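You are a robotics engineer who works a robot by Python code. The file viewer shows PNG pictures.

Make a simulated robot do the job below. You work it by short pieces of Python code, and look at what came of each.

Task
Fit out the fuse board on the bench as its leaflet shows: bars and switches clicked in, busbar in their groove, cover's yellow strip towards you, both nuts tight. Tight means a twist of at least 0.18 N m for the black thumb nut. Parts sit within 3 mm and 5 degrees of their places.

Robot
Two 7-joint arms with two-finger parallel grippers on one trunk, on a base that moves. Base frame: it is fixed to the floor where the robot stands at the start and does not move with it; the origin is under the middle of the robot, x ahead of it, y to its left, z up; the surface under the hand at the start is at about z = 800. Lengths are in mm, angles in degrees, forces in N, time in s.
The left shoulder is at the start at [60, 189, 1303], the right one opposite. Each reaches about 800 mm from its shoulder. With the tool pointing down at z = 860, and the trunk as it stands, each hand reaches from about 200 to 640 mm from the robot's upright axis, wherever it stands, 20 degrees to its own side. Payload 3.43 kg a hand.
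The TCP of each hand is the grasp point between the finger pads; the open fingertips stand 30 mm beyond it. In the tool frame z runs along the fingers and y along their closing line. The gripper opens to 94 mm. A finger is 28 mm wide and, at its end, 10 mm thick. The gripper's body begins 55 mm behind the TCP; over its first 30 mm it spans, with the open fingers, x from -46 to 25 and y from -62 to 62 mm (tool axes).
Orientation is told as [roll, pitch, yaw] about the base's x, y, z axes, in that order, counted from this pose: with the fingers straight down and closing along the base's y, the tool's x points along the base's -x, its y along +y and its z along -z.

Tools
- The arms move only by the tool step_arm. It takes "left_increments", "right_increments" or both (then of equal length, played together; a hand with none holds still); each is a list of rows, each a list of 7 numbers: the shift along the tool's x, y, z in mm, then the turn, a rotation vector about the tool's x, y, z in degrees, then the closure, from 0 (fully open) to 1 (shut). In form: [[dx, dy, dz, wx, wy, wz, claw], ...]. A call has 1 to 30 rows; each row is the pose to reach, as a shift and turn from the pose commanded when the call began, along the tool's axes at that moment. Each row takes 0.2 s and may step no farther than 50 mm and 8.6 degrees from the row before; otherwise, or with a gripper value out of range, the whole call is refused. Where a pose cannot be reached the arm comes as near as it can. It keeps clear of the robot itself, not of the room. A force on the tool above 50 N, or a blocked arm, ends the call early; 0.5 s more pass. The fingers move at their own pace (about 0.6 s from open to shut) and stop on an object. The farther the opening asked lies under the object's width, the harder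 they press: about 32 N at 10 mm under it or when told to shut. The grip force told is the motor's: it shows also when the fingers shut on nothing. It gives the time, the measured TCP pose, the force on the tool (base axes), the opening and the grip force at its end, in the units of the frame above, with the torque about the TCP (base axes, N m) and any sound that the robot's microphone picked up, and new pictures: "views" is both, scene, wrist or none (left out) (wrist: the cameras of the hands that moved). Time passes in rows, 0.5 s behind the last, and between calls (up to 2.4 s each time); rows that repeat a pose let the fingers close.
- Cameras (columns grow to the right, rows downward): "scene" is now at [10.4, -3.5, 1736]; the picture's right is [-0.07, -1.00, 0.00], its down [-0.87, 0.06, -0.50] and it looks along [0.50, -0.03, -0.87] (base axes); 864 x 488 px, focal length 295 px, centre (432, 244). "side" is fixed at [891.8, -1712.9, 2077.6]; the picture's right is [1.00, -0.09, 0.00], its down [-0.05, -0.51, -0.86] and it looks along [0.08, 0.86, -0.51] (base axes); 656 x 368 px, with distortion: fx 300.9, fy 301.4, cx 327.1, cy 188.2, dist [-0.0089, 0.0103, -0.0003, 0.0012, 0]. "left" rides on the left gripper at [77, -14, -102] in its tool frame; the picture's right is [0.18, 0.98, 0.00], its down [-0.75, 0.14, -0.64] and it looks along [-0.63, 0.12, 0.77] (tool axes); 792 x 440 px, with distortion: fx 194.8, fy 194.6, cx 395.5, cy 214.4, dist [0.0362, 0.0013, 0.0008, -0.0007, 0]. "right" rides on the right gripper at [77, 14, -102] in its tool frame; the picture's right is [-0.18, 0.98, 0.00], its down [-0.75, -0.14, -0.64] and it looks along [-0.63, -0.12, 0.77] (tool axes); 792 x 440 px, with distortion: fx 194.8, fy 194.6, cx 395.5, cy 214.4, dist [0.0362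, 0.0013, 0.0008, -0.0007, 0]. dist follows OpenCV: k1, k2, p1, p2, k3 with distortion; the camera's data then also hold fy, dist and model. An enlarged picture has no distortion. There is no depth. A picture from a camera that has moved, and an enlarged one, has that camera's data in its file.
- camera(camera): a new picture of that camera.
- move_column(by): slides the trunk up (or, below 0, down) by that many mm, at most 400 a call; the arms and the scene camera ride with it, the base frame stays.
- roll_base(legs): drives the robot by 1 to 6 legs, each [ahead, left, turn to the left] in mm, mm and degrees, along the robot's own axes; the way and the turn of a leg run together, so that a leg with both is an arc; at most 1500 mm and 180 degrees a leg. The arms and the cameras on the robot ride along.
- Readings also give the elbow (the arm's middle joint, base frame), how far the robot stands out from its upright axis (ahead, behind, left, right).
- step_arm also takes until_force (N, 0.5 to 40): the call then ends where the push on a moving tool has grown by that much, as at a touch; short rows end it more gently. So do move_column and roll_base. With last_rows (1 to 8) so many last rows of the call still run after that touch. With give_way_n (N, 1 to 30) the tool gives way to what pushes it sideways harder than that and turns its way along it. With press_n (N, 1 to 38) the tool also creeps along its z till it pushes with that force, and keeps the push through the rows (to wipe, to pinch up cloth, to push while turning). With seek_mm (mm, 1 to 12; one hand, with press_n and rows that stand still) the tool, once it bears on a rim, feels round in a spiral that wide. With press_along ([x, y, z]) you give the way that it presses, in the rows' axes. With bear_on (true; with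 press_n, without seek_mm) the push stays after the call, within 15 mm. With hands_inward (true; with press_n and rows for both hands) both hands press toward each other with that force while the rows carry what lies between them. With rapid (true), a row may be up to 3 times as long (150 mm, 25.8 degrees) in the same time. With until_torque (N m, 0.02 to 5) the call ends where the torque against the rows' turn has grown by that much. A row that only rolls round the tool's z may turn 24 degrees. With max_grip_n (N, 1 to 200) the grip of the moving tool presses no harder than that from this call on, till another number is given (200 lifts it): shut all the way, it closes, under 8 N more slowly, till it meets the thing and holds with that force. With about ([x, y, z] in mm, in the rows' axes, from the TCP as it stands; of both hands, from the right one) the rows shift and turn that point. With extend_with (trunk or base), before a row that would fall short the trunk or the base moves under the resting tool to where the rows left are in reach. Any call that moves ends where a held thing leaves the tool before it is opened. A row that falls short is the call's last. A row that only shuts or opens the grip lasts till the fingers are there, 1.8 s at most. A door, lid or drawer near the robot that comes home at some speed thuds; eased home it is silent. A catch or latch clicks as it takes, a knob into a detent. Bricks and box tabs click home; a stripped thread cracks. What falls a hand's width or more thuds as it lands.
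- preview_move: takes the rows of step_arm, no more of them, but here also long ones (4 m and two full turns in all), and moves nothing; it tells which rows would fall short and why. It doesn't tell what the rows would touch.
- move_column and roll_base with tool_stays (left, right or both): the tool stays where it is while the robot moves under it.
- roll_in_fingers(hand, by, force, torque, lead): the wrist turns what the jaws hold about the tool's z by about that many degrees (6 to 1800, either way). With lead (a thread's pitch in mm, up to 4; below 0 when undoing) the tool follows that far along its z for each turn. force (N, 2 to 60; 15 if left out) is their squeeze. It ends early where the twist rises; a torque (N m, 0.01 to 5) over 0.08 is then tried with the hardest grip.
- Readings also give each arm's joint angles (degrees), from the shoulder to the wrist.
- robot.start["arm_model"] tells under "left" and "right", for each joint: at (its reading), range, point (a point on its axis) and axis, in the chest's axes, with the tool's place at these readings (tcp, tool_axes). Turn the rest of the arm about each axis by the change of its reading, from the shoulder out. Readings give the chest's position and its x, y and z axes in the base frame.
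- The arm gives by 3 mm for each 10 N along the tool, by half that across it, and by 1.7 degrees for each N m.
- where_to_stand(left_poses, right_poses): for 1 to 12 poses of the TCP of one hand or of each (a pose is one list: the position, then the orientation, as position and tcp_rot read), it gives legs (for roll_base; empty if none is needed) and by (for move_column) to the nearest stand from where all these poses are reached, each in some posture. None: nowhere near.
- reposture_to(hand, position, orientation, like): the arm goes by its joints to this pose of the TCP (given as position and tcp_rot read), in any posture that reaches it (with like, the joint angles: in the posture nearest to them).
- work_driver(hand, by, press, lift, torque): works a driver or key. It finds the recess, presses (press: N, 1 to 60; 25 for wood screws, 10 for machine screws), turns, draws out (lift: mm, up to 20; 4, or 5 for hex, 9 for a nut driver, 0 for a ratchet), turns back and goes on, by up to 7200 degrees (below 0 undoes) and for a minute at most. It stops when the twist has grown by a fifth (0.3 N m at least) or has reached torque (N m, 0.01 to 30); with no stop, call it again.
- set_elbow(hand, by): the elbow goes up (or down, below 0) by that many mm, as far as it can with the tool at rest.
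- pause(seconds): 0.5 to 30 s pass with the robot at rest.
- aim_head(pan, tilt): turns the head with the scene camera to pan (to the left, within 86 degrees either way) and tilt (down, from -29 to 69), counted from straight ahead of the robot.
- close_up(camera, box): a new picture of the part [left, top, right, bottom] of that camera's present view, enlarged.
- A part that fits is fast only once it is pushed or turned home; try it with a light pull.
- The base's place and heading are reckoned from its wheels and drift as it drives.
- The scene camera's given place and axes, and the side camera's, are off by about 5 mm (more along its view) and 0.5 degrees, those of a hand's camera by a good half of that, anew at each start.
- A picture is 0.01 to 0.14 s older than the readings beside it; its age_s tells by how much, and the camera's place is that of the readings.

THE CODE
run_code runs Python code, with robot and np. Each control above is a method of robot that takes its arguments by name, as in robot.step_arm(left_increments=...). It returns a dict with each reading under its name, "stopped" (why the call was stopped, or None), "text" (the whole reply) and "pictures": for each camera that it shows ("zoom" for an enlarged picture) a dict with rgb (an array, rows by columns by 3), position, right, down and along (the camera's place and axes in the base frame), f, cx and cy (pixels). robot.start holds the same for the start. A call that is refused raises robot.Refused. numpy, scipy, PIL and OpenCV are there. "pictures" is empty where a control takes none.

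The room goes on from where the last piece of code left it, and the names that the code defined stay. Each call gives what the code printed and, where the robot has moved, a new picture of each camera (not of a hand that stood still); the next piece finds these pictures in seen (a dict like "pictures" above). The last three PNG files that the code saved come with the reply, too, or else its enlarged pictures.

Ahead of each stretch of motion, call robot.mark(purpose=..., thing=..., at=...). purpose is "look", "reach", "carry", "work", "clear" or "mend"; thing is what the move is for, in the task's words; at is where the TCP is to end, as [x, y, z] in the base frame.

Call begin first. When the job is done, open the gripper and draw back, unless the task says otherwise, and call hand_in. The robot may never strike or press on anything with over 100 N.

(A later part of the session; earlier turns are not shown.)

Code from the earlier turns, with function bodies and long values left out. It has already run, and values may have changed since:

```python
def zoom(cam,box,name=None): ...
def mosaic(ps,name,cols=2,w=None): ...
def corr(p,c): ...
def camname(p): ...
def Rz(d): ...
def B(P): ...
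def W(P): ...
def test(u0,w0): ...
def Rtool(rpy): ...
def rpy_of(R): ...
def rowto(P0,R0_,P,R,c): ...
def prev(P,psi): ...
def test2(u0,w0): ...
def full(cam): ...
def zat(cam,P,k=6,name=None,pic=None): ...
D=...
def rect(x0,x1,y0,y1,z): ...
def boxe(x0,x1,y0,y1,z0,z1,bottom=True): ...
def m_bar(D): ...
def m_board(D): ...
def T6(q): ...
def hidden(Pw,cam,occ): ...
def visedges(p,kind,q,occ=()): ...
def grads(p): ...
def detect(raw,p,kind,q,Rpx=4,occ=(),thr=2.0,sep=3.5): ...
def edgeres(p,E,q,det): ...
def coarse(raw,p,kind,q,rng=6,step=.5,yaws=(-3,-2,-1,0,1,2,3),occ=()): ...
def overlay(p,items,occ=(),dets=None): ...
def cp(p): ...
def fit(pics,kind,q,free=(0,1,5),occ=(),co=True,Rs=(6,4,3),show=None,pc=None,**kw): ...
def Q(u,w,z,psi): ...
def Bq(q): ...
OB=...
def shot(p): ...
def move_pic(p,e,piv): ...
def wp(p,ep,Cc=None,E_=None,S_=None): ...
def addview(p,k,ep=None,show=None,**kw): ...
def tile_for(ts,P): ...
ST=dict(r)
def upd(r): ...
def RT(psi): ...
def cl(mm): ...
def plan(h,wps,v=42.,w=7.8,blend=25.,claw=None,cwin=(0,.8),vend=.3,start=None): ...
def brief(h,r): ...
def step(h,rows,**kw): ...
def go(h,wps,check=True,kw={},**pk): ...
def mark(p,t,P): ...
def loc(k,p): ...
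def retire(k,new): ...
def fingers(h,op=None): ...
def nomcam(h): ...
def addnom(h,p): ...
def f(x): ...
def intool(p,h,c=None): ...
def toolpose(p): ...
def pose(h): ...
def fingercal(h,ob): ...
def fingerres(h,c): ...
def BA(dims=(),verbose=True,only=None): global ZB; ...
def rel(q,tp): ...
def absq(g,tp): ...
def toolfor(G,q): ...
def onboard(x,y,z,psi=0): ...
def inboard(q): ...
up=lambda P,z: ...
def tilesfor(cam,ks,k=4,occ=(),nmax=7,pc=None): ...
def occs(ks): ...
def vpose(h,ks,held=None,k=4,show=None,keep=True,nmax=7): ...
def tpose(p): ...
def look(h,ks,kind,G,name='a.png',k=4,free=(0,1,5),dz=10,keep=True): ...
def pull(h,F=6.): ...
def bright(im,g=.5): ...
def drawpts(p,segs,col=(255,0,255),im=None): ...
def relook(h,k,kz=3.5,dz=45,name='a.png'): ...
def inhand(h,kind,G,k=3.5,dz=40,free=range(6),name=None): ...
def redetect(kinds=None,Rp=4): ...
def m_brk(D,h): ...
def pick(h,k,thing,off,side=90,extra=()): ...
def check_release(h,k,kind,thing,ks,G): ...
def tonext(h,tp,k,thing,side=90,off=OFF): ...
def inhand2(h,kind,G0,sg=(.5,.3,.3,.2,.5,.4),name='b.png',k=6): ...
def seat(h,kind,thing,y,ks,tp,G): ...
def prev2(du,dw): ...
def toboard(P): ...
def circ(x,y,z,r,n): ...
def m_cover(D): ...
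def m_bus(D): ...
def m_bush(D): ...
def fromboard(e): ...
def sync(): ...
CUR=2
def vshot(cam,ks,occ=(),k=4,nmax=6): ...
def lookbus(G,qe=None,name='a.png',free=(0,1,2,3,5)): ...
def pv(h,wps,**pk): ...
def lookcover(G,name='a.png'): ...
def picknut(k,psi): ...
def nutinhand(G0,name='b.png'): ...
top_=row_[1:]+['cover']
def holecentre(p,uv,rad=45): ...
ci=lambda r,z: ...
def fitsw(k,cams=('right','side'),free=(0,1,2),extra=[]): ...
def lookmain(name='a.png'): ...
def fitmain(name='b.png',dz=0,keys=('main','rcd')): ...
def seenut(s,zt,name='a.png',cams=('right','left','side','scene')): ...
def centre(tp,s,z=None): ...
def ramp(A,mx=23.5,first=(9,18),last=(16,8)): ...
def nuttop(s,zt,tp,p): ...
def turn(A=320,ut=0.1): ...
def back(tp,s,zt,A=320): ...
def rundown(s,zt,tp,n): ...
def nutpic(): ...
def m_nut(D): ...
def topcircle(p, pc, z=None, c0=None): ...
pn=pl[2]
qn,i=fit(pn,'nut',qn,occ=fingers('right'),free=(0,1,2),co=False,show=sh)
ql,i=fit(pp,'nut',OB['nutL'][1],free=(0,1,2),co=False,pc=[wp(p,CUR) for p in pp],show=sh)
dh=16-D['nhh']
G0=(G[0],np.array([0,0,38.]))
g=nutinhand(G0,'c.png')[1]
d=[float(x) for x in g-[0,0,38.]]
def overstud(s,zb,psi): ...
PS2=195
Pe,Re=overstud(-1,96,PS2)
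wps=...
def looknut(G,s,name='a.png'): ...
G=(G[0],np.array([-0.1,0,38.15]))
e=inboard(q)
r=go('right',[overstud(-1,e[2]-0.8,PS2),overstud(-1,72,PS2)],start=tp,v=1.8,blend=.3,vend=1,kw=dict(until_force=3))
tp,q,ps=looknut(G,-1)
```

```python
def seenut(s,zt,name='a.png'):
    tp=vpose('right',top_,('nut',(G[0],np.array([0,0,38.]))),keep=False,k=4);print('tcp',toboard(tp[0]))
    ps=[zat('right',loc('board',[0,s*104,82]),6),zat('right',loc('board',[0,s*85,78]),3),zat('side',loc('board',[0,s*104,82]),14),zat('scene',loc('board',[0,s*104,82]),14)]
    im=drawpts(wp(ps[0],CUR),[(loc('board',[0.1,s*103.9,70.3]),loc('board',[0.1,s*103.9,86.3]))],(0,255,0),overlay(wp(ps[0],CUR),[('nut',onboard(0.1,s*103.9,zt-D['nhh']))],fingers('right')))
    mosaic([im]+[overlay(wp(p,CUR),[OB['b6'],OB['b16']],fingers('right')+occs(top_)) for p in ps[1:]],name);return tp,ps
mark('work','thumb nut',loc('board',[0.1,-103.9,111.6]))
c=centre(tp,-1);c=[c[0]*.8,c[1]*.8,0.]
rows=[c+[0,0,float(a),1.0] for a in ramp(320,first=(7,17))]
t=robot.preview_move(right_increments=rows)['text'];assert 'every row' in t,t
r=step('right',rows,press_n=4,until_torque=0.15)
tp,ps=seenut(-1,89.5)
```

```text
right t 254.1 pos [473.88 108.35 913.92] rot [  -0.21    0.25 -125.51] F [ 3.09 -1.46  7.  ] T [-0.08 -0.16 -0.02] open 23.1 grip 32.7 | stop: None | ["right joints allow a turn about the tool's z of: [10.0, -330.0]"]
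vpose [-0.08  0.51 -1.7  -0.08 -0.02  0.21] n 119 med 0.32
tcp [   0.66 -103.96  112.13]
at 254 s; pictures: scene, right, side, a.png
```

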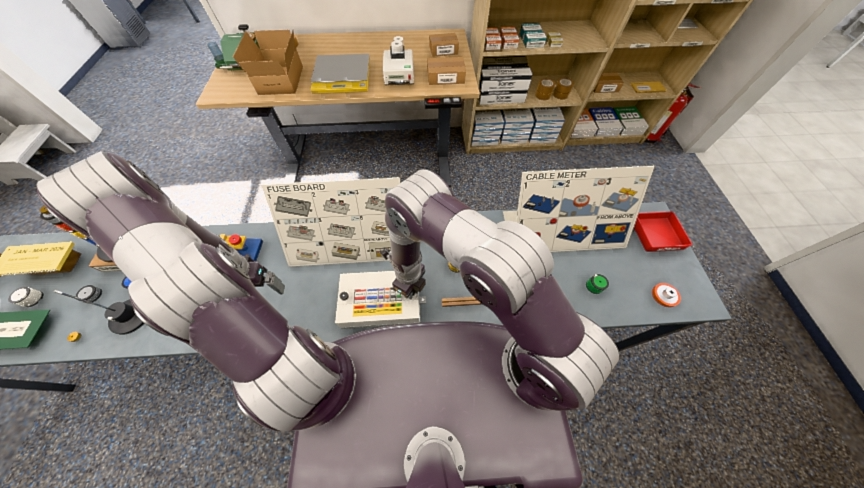

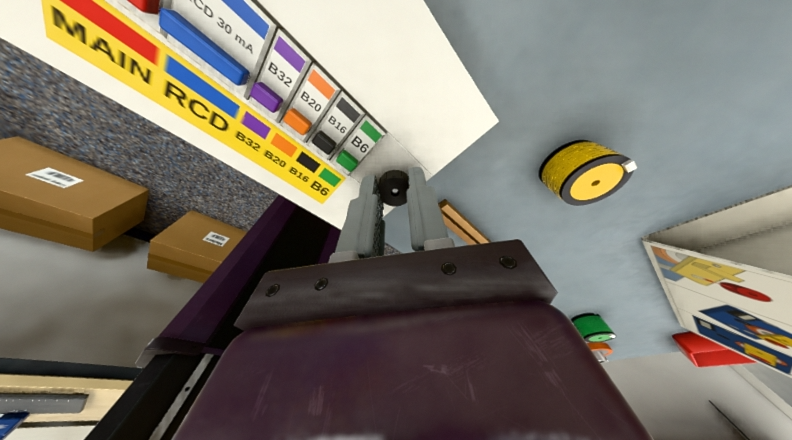

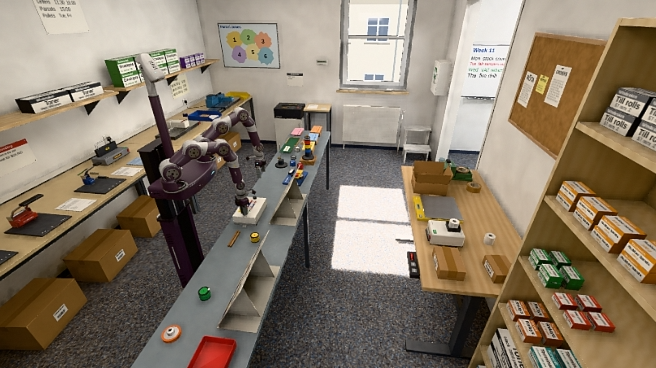

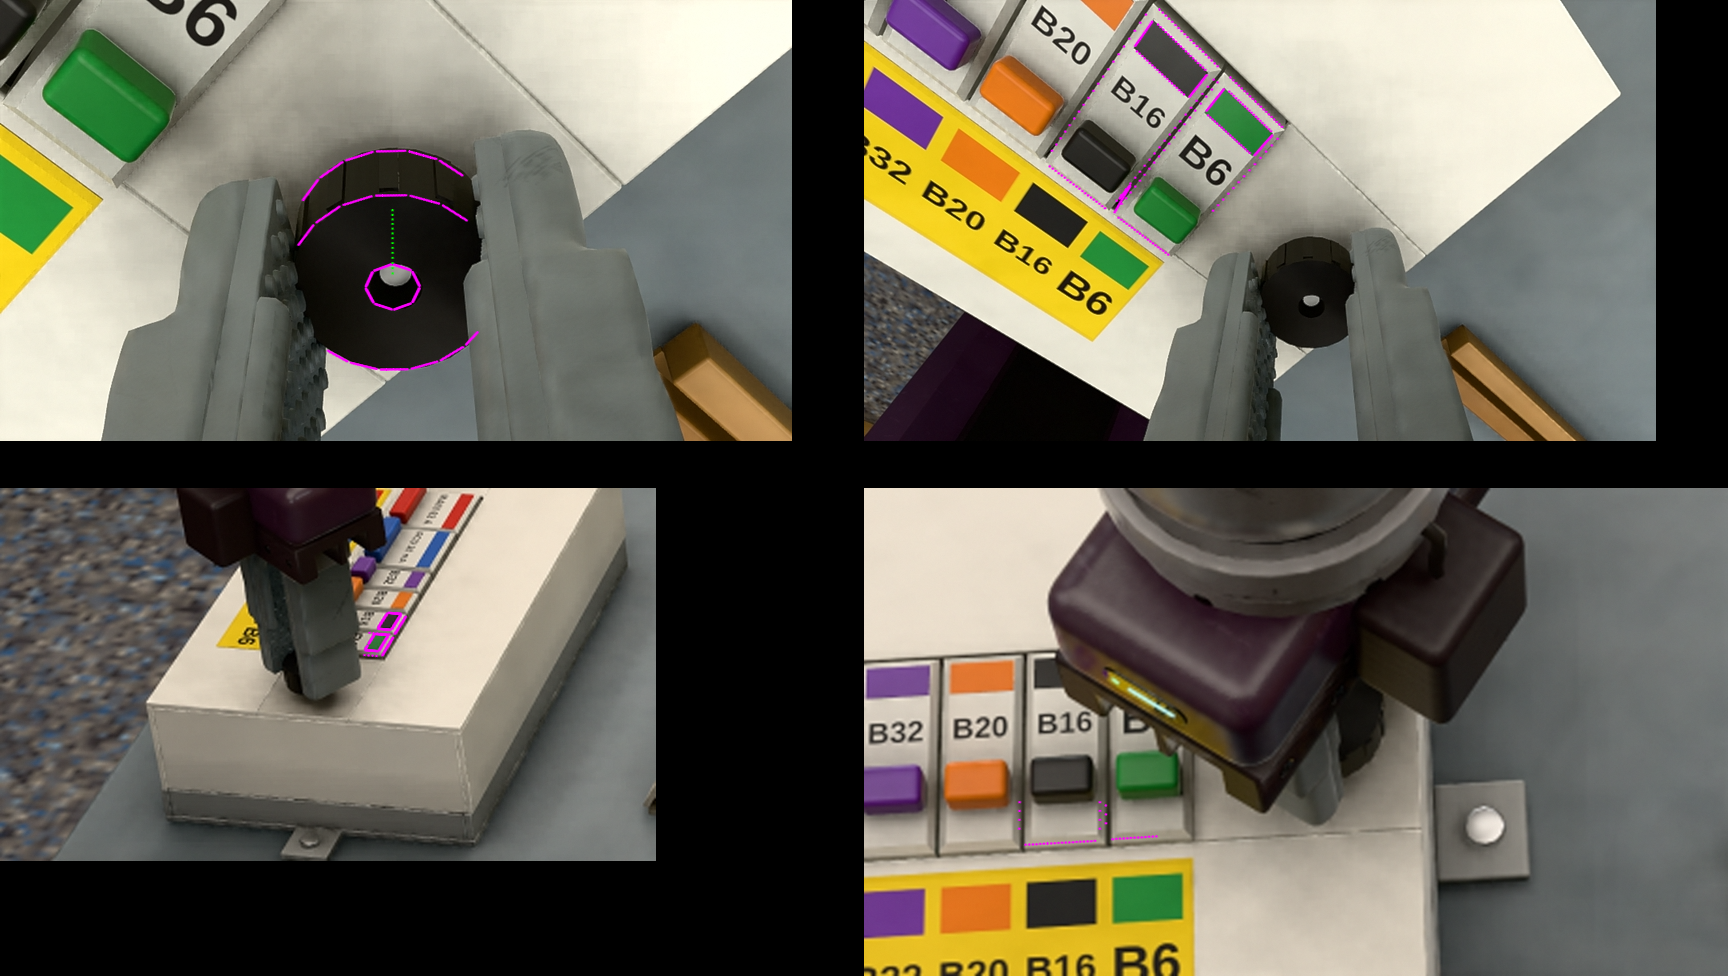

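```python
SX,SY=0.4,-104.1
def back(tp,s,zt,A=320):
    F=np.array(ST['right_force']);Pc=tp[0]-F*[.15,.15,.3];zc=toboard(Pc)[2]
    dz=float(zc-(zt+22.0));d=tp[1].T@(loc('board',[SX,SY,zc])-Pc);dx,dy=float(d[0]),float(d[1])
    L=float(zc-117.5);a=ramp(-A,first=(8,18),last=(16,5));c=cl(31)
    rows=[[0,0,0,0,0,0,c]]+[[dx,dy,L,0,0,float(x),c] for x in a[:-1]]+[[dx,dy,dz,0,0,float(a[-1]),c],[dx,dy,dz,0,0,float(a[-1]),1.0]]
    t=robot.preview_move(right_increments=rows)['text'];assert 'every row' in t,t
    return step('right',rows,max_grip_n=10)
def nutz(zt,tp,p):
    q,i=fit(p,'nut',onboard(SX,SY,zt-16),free=(2,),occ=fingers('right'),co=False,pc=[wp(p,CUR)],Rs=(6,4,3));return round(float(inboard(q)[2]+16),2),i
def rundown(s,zt,tp,n):
    for i in range(n):
        mark('work','thumb nut',loc('board',[SX,SY,zt+21.1]))
        r=back(tp,s,zt);assert not r['stopped']
        tp,ps=seenut(s,zt,'b.png');print('nut top',nutz(zt,tp,ps[0]))
        t=toboard(tp[0]);assert np.abs(t-[SX,SY,zt+22]).max()<1.6 and 23<r['right_opening']<27
        a0=ST['right_joint angles'][6];r=turn(320);da=abs(ST['right_joint angles'][6]-a0);zt-=da/360;print('turned',da,'zt',zt)
        tp,ps=seenut(s,zt);print('nut top',nutz(zt,tp,ps[0]))
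        if r['stopped']: break
    return r,zt,tp
print(nutz(89.9,tp,ps[0]))
r,zt,tp=rundown(-1,89.9,tp,1)
```

```text
(89.59, (25, 0.39))
right t 259.5 pos [473.09 107.36 912.86] rot [  -0.24   -0.29 -164.94] F [-0.73  0.04  2.8 ] T [ 0.01 -0.03 -0.05] open 24.3 grip 8.6 | stop: None | ["right joints allow a turn about the tool's z of: [330.0, -10.0]"]
vpose [ 0.47  1.37  0.12 -0.17  0.05  0.23] n 121 med 0.27
tcp [  -0.06 -104.29  112.89]
nut top (89.56, (21, 0.28))
right t 263.3 pos [473.7  107.32 911.47] rot [  -0.44    0.18 -125.43] F [0.76 0.27 3.3 ] T [ 0.05 -0.03 -0.02] open 23.7 grip 9.2 | stop: None | ["right joints allow a turn about the tool's z of: [10.0, -330.0]"]
turned 318.5 zt 89.01527777777778
vpose [-0.13  1.3   0.1  -0.21 -0.01  0.31] n 131 med 0.31
tcp [   0.38 -104.56  111.58]
nut top (88.71, (25, 0.31))
at 263 s; pictures: scene, side, b.png, a.png
```

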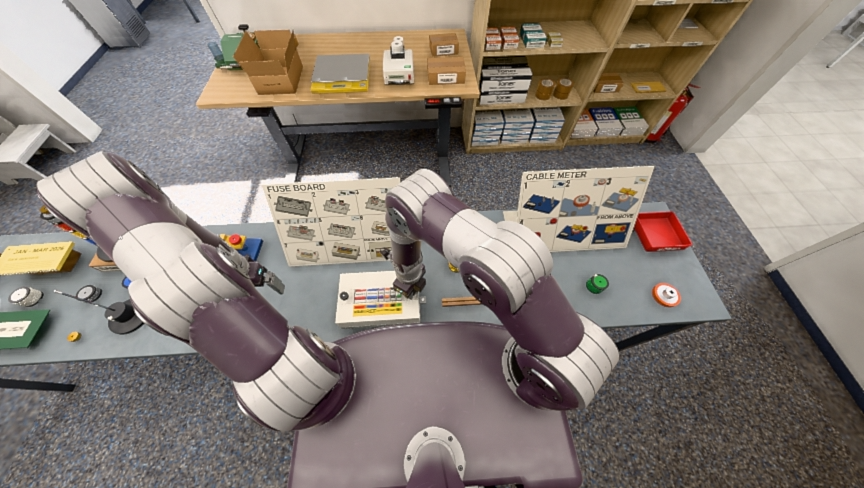

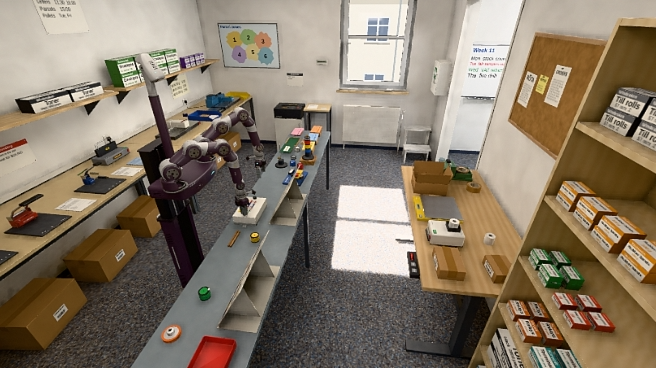

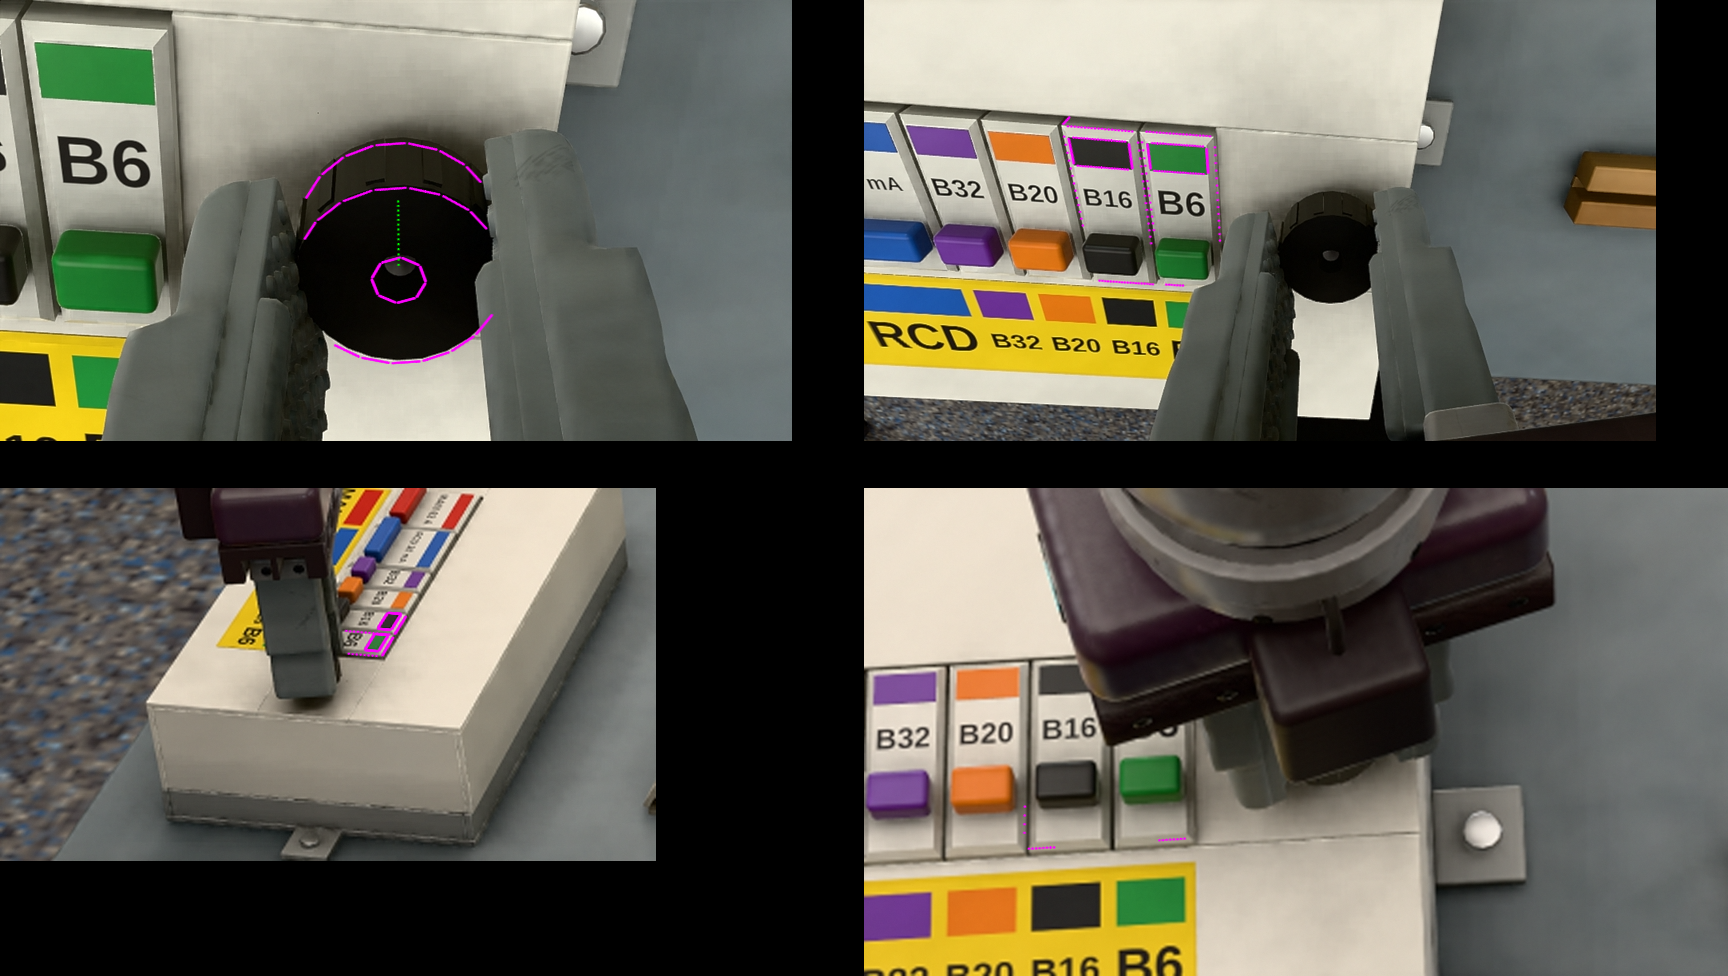

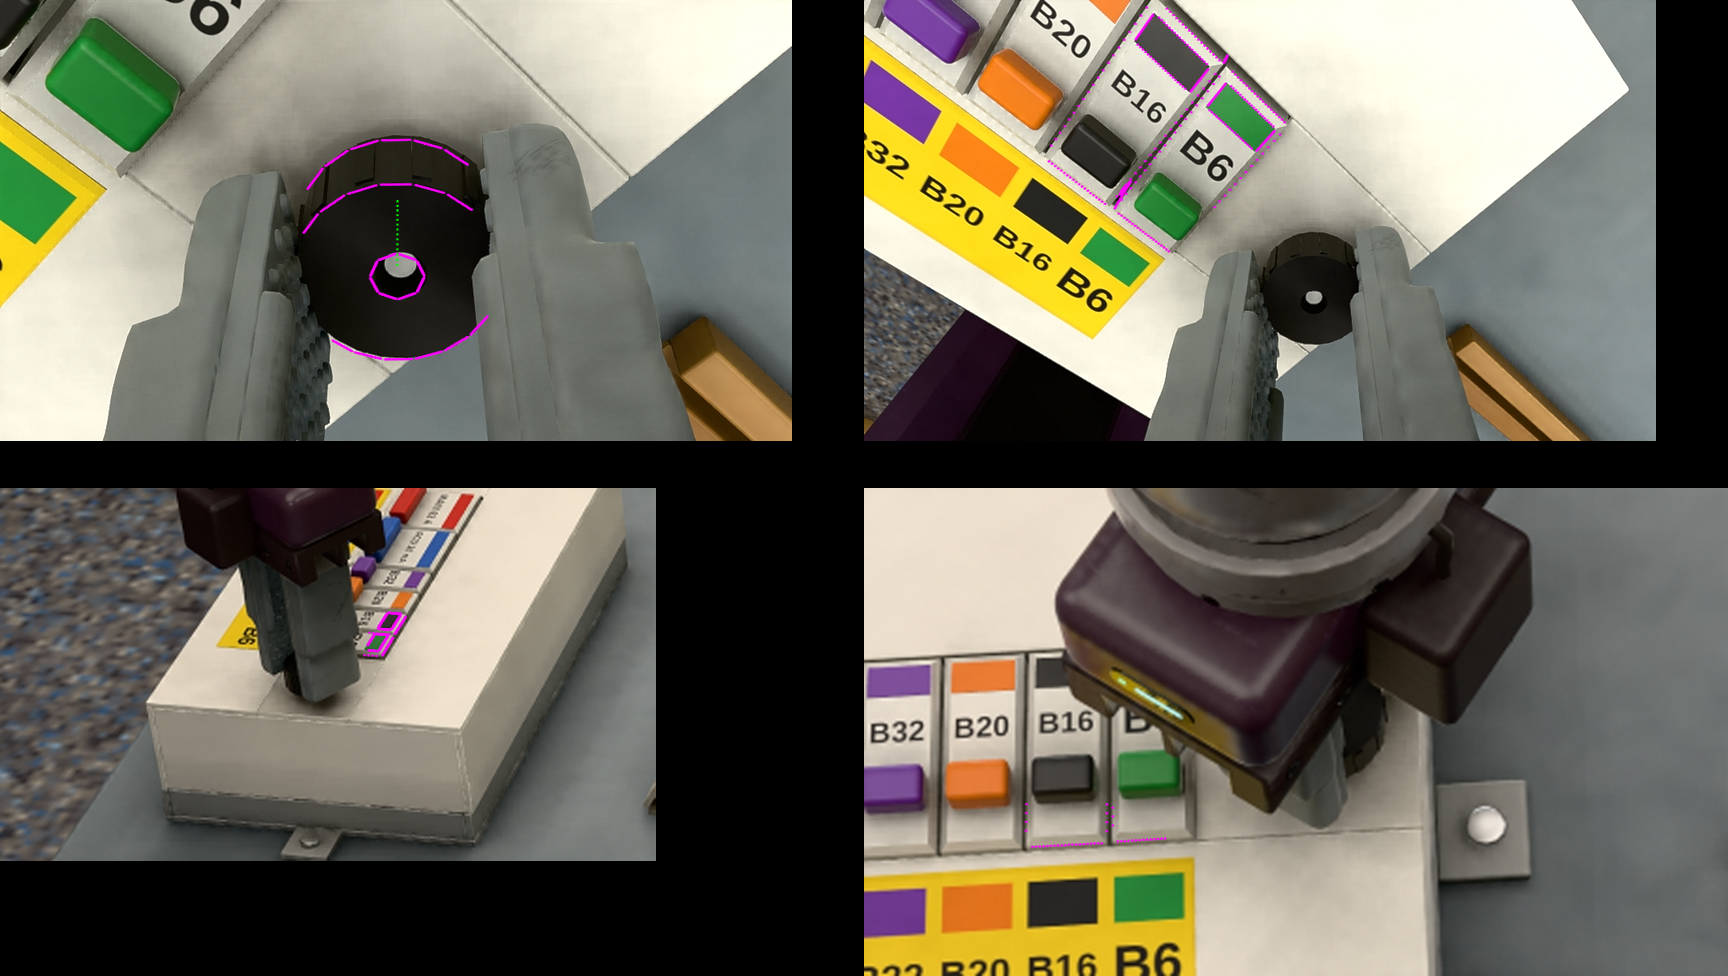

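```python
SX,SY=0.25,-104.15
r,zt,tp=rundown(-1,88.8,tp,3)
```

```text
right t 268.4 pos [474.17 107.25 911.73] rot [  -0.09   -0.37 -165.18] F [ 0.85 -0.12  0.2 ] T [ 0.03  0.01 -0.01] open 23.8 grip 9.3 | stop: None | ["right joints allow a turn about the tool's z of: [330.0, -10.0]"]
vpose [-0.27  1.42 -1.06 -0.01 -0.03  0.24] n 117 med 0.29
tcp [   0.35 -104.22  110.5 ]
nut top (88.54, (19, 0.11))
right t 272.0 pos [473.11 106.57 909.56] rot [  -0.09    0.19 -125.4 ] F [ 3.97 -2.18  2.5 ] T [-0.07 -0.07  0.03] open 23.6 grip 8.1 | stop: None | ["right joints allow a turn about the tool's z of: [10.0, -330.0]"]
turned 321.79999999999995 zt 87.9061111111111
vpose [ 0.79  2.4  -0.2  -0.2  -0.05  0.33] n 113 med 0.33
tcp [   0.53 -104.03  109.33]
nut top (87.83, (19, 0.35))
right t 277.2 pos [472.24 106.82 910.25] rot [  -0.22   -0.22 -165.  ] F [-2.27  1.44 -0.2 ] T [0.01 0.04 0.01] open 24.2 grip 7.8 | stop: None | ["right joints allow a turn about the tool's z of: [330.0, -10.0]"]
vpose [ 0.86  1.5  -0.98 -0.06 -0.06  0.24] n 119 med 0.31
tcp [  -0.41 -104.39  109.04]
nut top (87.57, (20, 0.28))
right t 281.2 pos [474.01 107.12 909.84] rot [  -0.28    0.02 -125.46] F [0.68 0.15 2.8 ] T [-0.04 -0.02  0.03] open 23.7 grip 7.6 | stop: None | ["right joints allow a turn about the tool's z of: [10.0, -330.0]"]
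turned 319.20000000000005 zt 87.01944444444443
vpose [ 0.03  1.82 -1.68 -0.14  0.    0.29] n 127 med 0.34
tcp [   0.66 -104.08  108.13]
nut top (86.88, (21, 0.26))
right t 286.4 pos [472.88 106.95 909.08] rot [  -0.25   -0.24 -164.95] F [ 1.62 -0.35  0.8 ] T [ 0.02 -0.01 -0.03] open 24.1 grip 9.5 | stop: None | ["right joints allow a turn about the tool's z of: [330.0, -10.0]"]
vpose [ 0.6   1.46  0.03 -0.1   0.09  0.22] n 108 med 0.31
tcp [  -0.25 -104.46  109.08]
nut top (86.77, (20, 0.17))
right t 289.1 pos [473.3  108.21 908.6 ] rot [ 0.33  0.39 -5.65] F [-0.8   2.18  0.3 ] T [ 0.07 -0.02 -0.03] open 24.1 grip 7.8 | stop: stopped in row 12 (right hand): the torque grew by the amount asked; the commanded pose is now the measured one | ["right joints allow a turn about the tool's z of: [130.0, -210.0]", 'stopped in row 12 (right hand): the torque grew by the amount asked; the commanded pose is now the measured one']
turned 199.7 zt 86.4647222222222
vpose [-0.07  0.26 -0.31 -0.1   0.1   0.09] n 112 med 0.35
tcp [  -0.23 -104.09  108.1 ]
nut top (86.77, (23, 0.33))
at 289 s; pictures: scene, right, side, b.png, a.png
```

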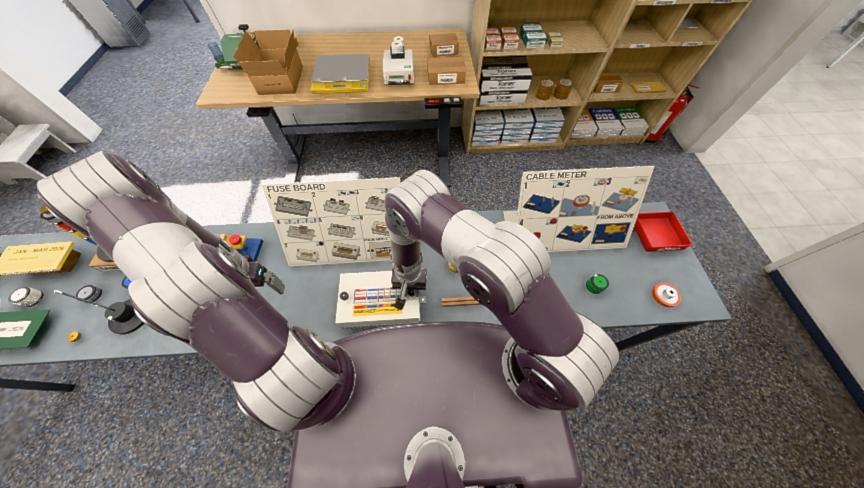

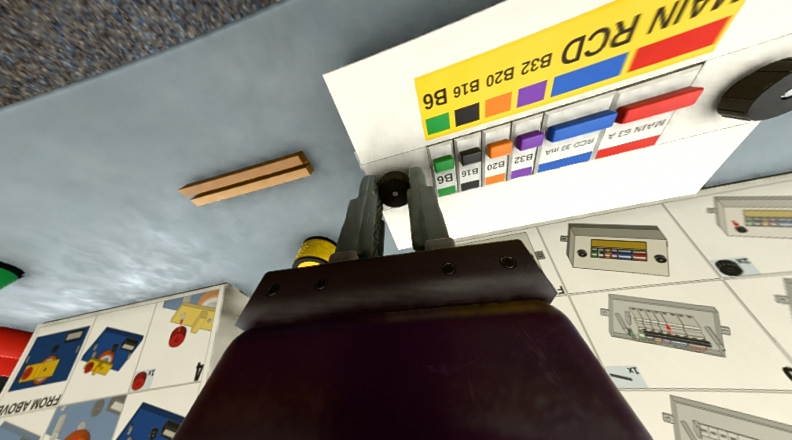

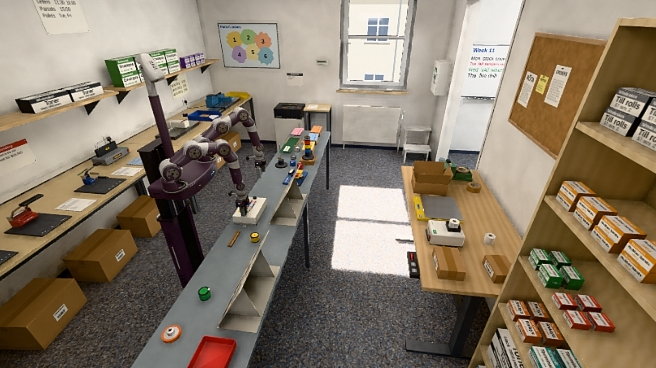

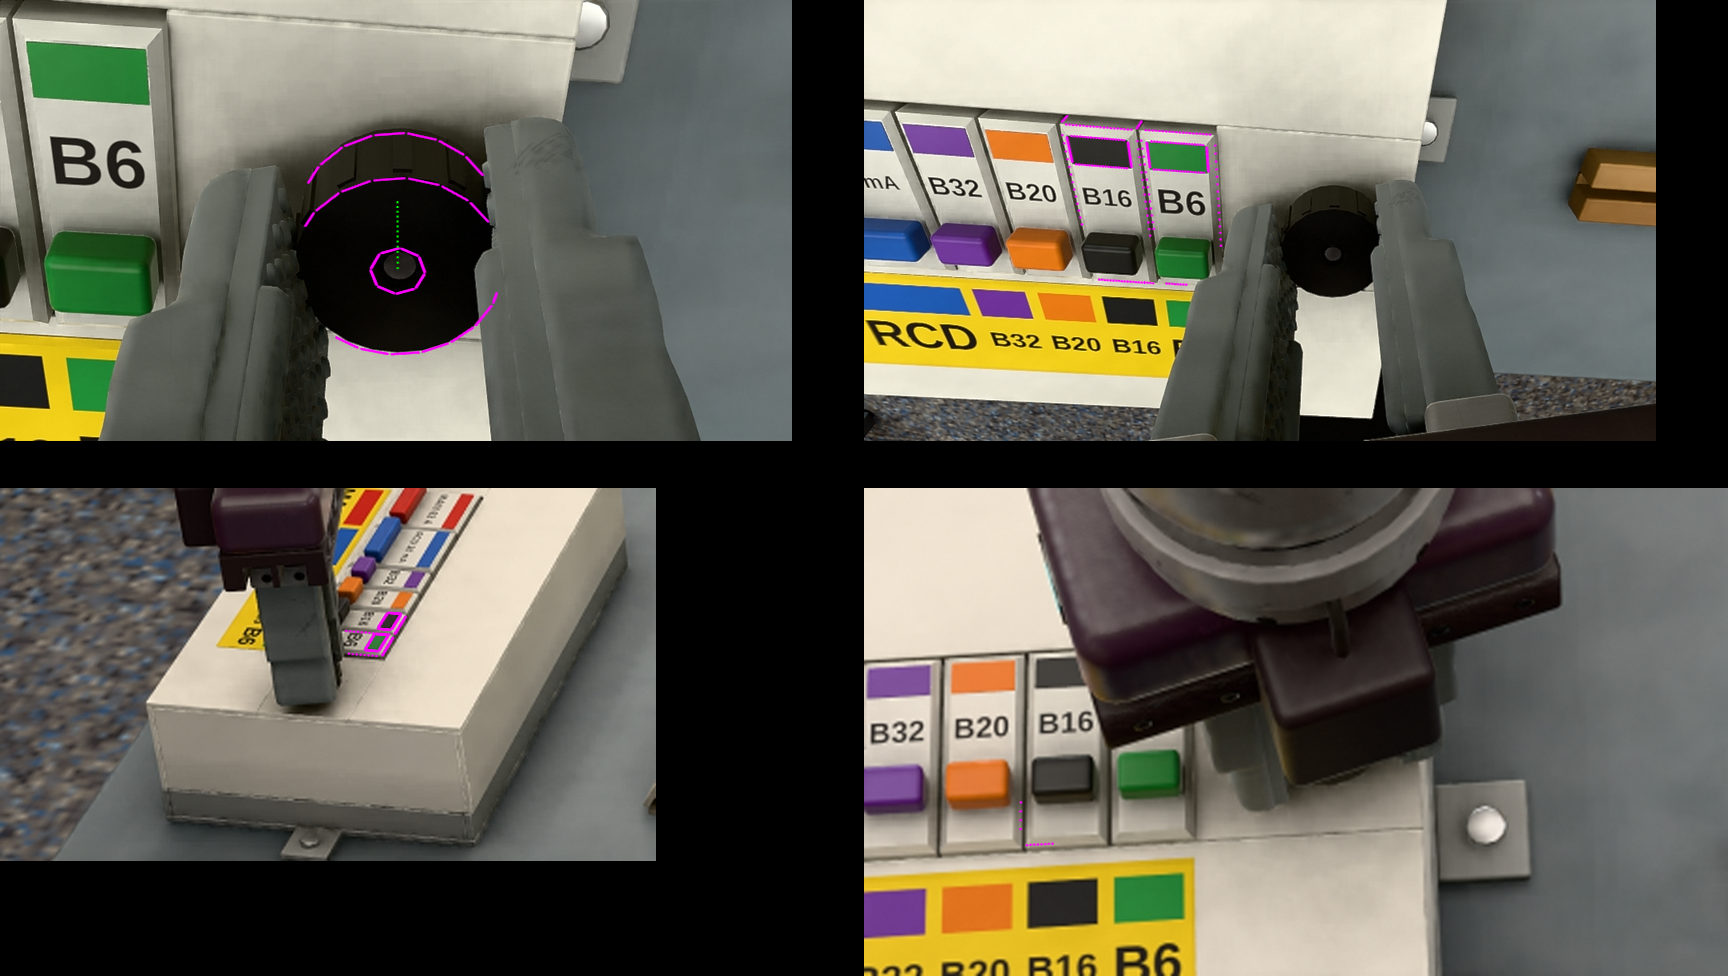

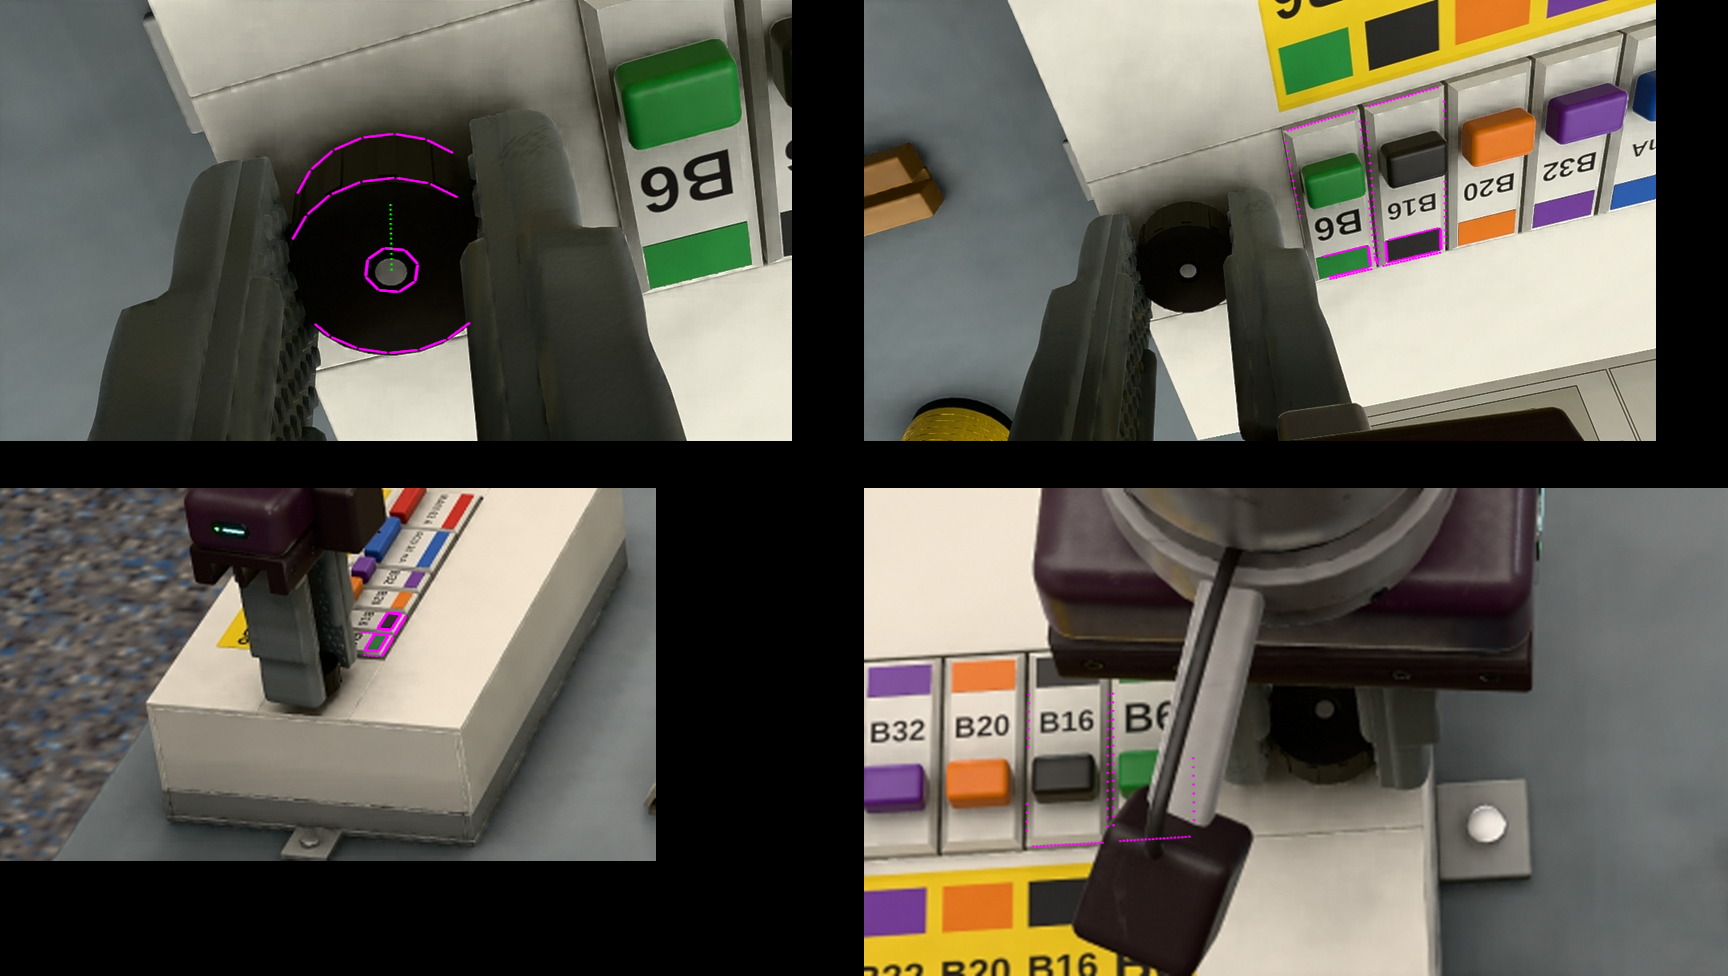

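```python
n0=nutpic()
mark('work','thumb nut',tp[0])
r=step('right',[[0,0,0,0,0,0,1.0],[0,0,0,0,0,0,1.0]]+[[0,0,0,0,0,float(a),1.0] for a in np.arange(2.5,25.1,2.5)],max_grip_n=200,until_torque=0.27)
n1=nutpic()
if r['stopped']: r=step('right',[[0,0,0,0,0,float(a),1.0] for a in (0.8,1.5)])
n2=nutpic();mosaic([n0,n1,n2,bright(zat('right',loc('board',[0,-80,78]),5)['rgb'])],'a.png')
```

```text
right t 292.7 pos [473.02 107.33 909.33] rot [  0.15   0.4  -19.2 ] F [-0.17 -0.14 -0.2 ] T [-0.12  0.17 -0.14] open 23.0 grip 30.2 | stop: stopped in row 9 (right hand): the torque grew by the amount asked; the commanded pose is now the measured one | ["right joints allow a turn about the tool's z of: [120.0, -230.0]", 'stopped in row 9 (right hand): the torque grew by the amount asked; the commanded pose is now the measured one']
right t 293.3 pos [472.4  108.32 909.21] rot [  0.04   0.43 -19.66] F [ 0.8   0.08 -0.2 ] T [ 0.04 -0.07  0.27] open 23.0 grip 30.3 | stop: None | ["right joints allow a turn about the tool's z of: [120.0, -230.0]"]
at 293 s; pictures: scene, right, side, a.png
```

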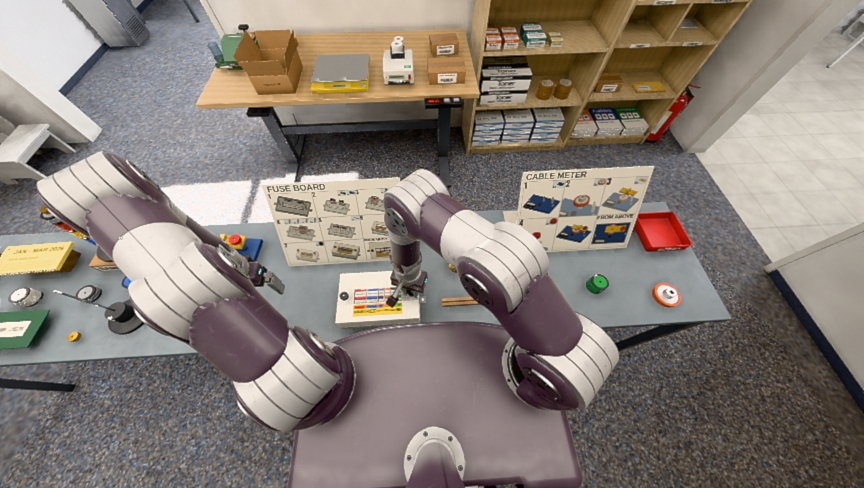

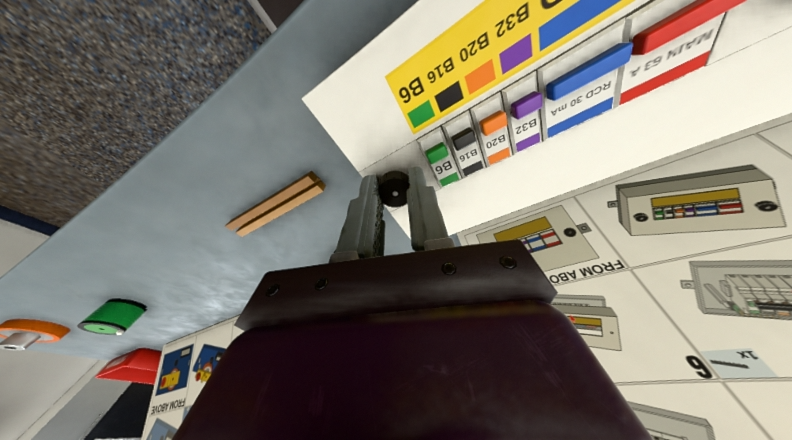

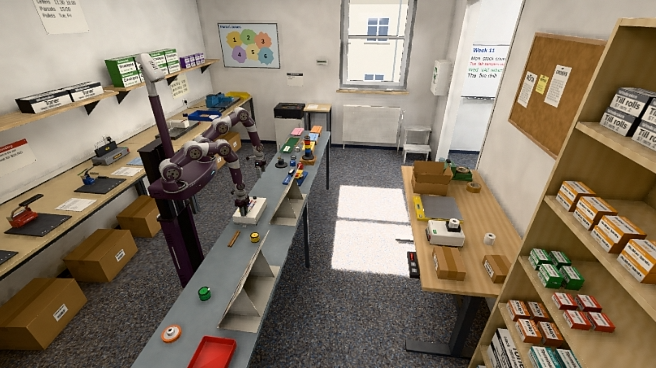

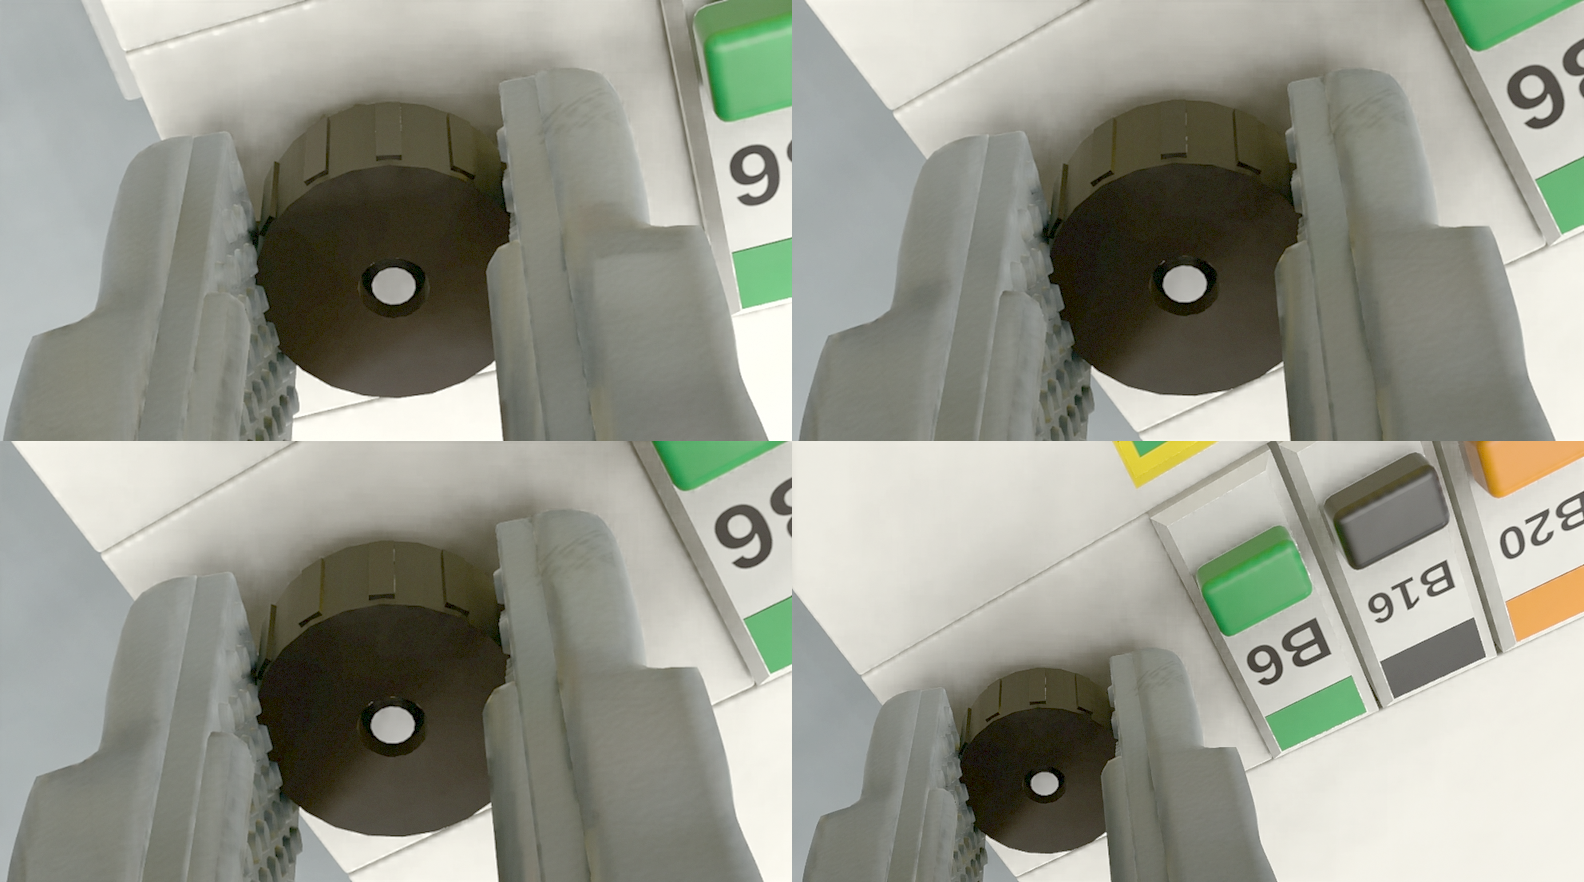

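```python
tp=vpose('right',top_,('nut',G),keep=False,k=4);print(toboard(tp[0]))
Pe=W([520,-40,1010])
mark('clear','thumb nut',Pe)
r=step('right',[[0,0,0,0,0,0,cl(29)]])
r=go('right',[(up(tp[0],955),tp[1]),(W([490,70,995]),RT(-24)),(Pe,RT(-35))],start=tp,v=35,blend=15,claw=0.,cwin=(.35,1))
OB['nutR']=('nut',onboard(SX,SY,70.4));nn=['nutL','nutR']
vshot('side',top_,occ=occs(nn)+fingers('right'),k=10);vshot('scene',top_,occ=occs(nn)+fingers('right'),k=8);tp=vpose('right',top_,keep=False,k=4)
for k in nn:
    pp=[zat('side',loc(k,[0,0,8]),14),zat('scene',loc(k,[0,0,8]),14),zat('left' if k=='nutL' else 'right',loc(k,[0,0,8]),8)]
    q,i=fit(pp,'nut',OB[k][1],free=(0,1,2),co=False,pc=[wp(p,CUR) for p in pp]);print(k,inboard(q),i)
for k in top_[:6]:
    pp=[zat('side',loc(k,[0,0,66]),14),zat('scene',loc(k,[0,0,66]),14)]
    q,i=fit(pp,OB[k][0],OB[k][1],free=(0,1,2),co=False,occ=occs([x for x in top_ if x!=k]+nn),pc=[wp(p,CUR) for p in pp]);print(k,inboard(q),i)
mosaic([zat('scene',loc('board',[0,0,60]),7),zat('side',loc('board',[0,0,50]),10),zoom('scene',[255,175,415,268]),zat('right',loc('board',[0,-70,70]),3)],'a.png')
mosaic([robot.start['pictures']['side'],full('side')],'b.png')
```

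```text
vpose [ 1.02  0.27 -0.88 -0.18  0.11  0.18] n 121 med 0.33
[   0.03 -103.78  108.26]
right t 293.9 pos [472.32 107.02 908.33] rot [ -0.05   0.44 -20.61] F [ 0.3  -0.44 -1.1 ] T [ 0.03  0.01 -0.01] open 29.0 grip 0.0 | stop: None | ["right joints allow a turn about the tool's z of: [120.0, -230.0]"]
right t 296.0 pos [ 515.16  -43.26 1010.14] rot [  0.41   0.19 -36.08] F [-0.04  0.2  -0.7 ] T [ 0.02 -0.02 -0.01] open 94.0 grip 0.0 | stop: None | ["right joints allow a turn about the tool's z of: [120.0, -220.0]"]
vshot side [ 0.05  0.07 -0.08 -0.03 -0.03 -0.04] 36 0.13
vshot scene [ 0.5   0.23 -1.51  0.01 -0.06  0.11] 41 0.37
vpose [ 0.57  0.8   0.2   0.08 -0.09  0.  ] n 4 med 0.35
nutL [ -0.29 103.65  71.05   0.     0.     0.  ] (45, 0.28)
nutR [  -1.79 -104.31   75.46    0.      0.      0.  ] (32, 0.23)
main [ 0.53 55.31  6.14  0.11 -0.06 -0.14] (13, 0.18)
rcd [ 0.13 18.38  6.49 -0.19 -0.02  0.25] (14, 0.18)
b32 [-0.07 -9.13  6.75  0.17  0.12  0.02] (15, 0.19)
b20 [ -0.02 -28.29   6.73  -0.3    0.11  -0.12] (15, 0.15)
b16 [  0.05 -46.58   6.61  -0.04   0.12  -0.24] (15, 0.12)
b6 [ -0.13 -65.04   6.82   0.1    0.21   0.33] (12, 0.14)
at 296 s; pictures: scene, right, side, a.png, b.png
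```

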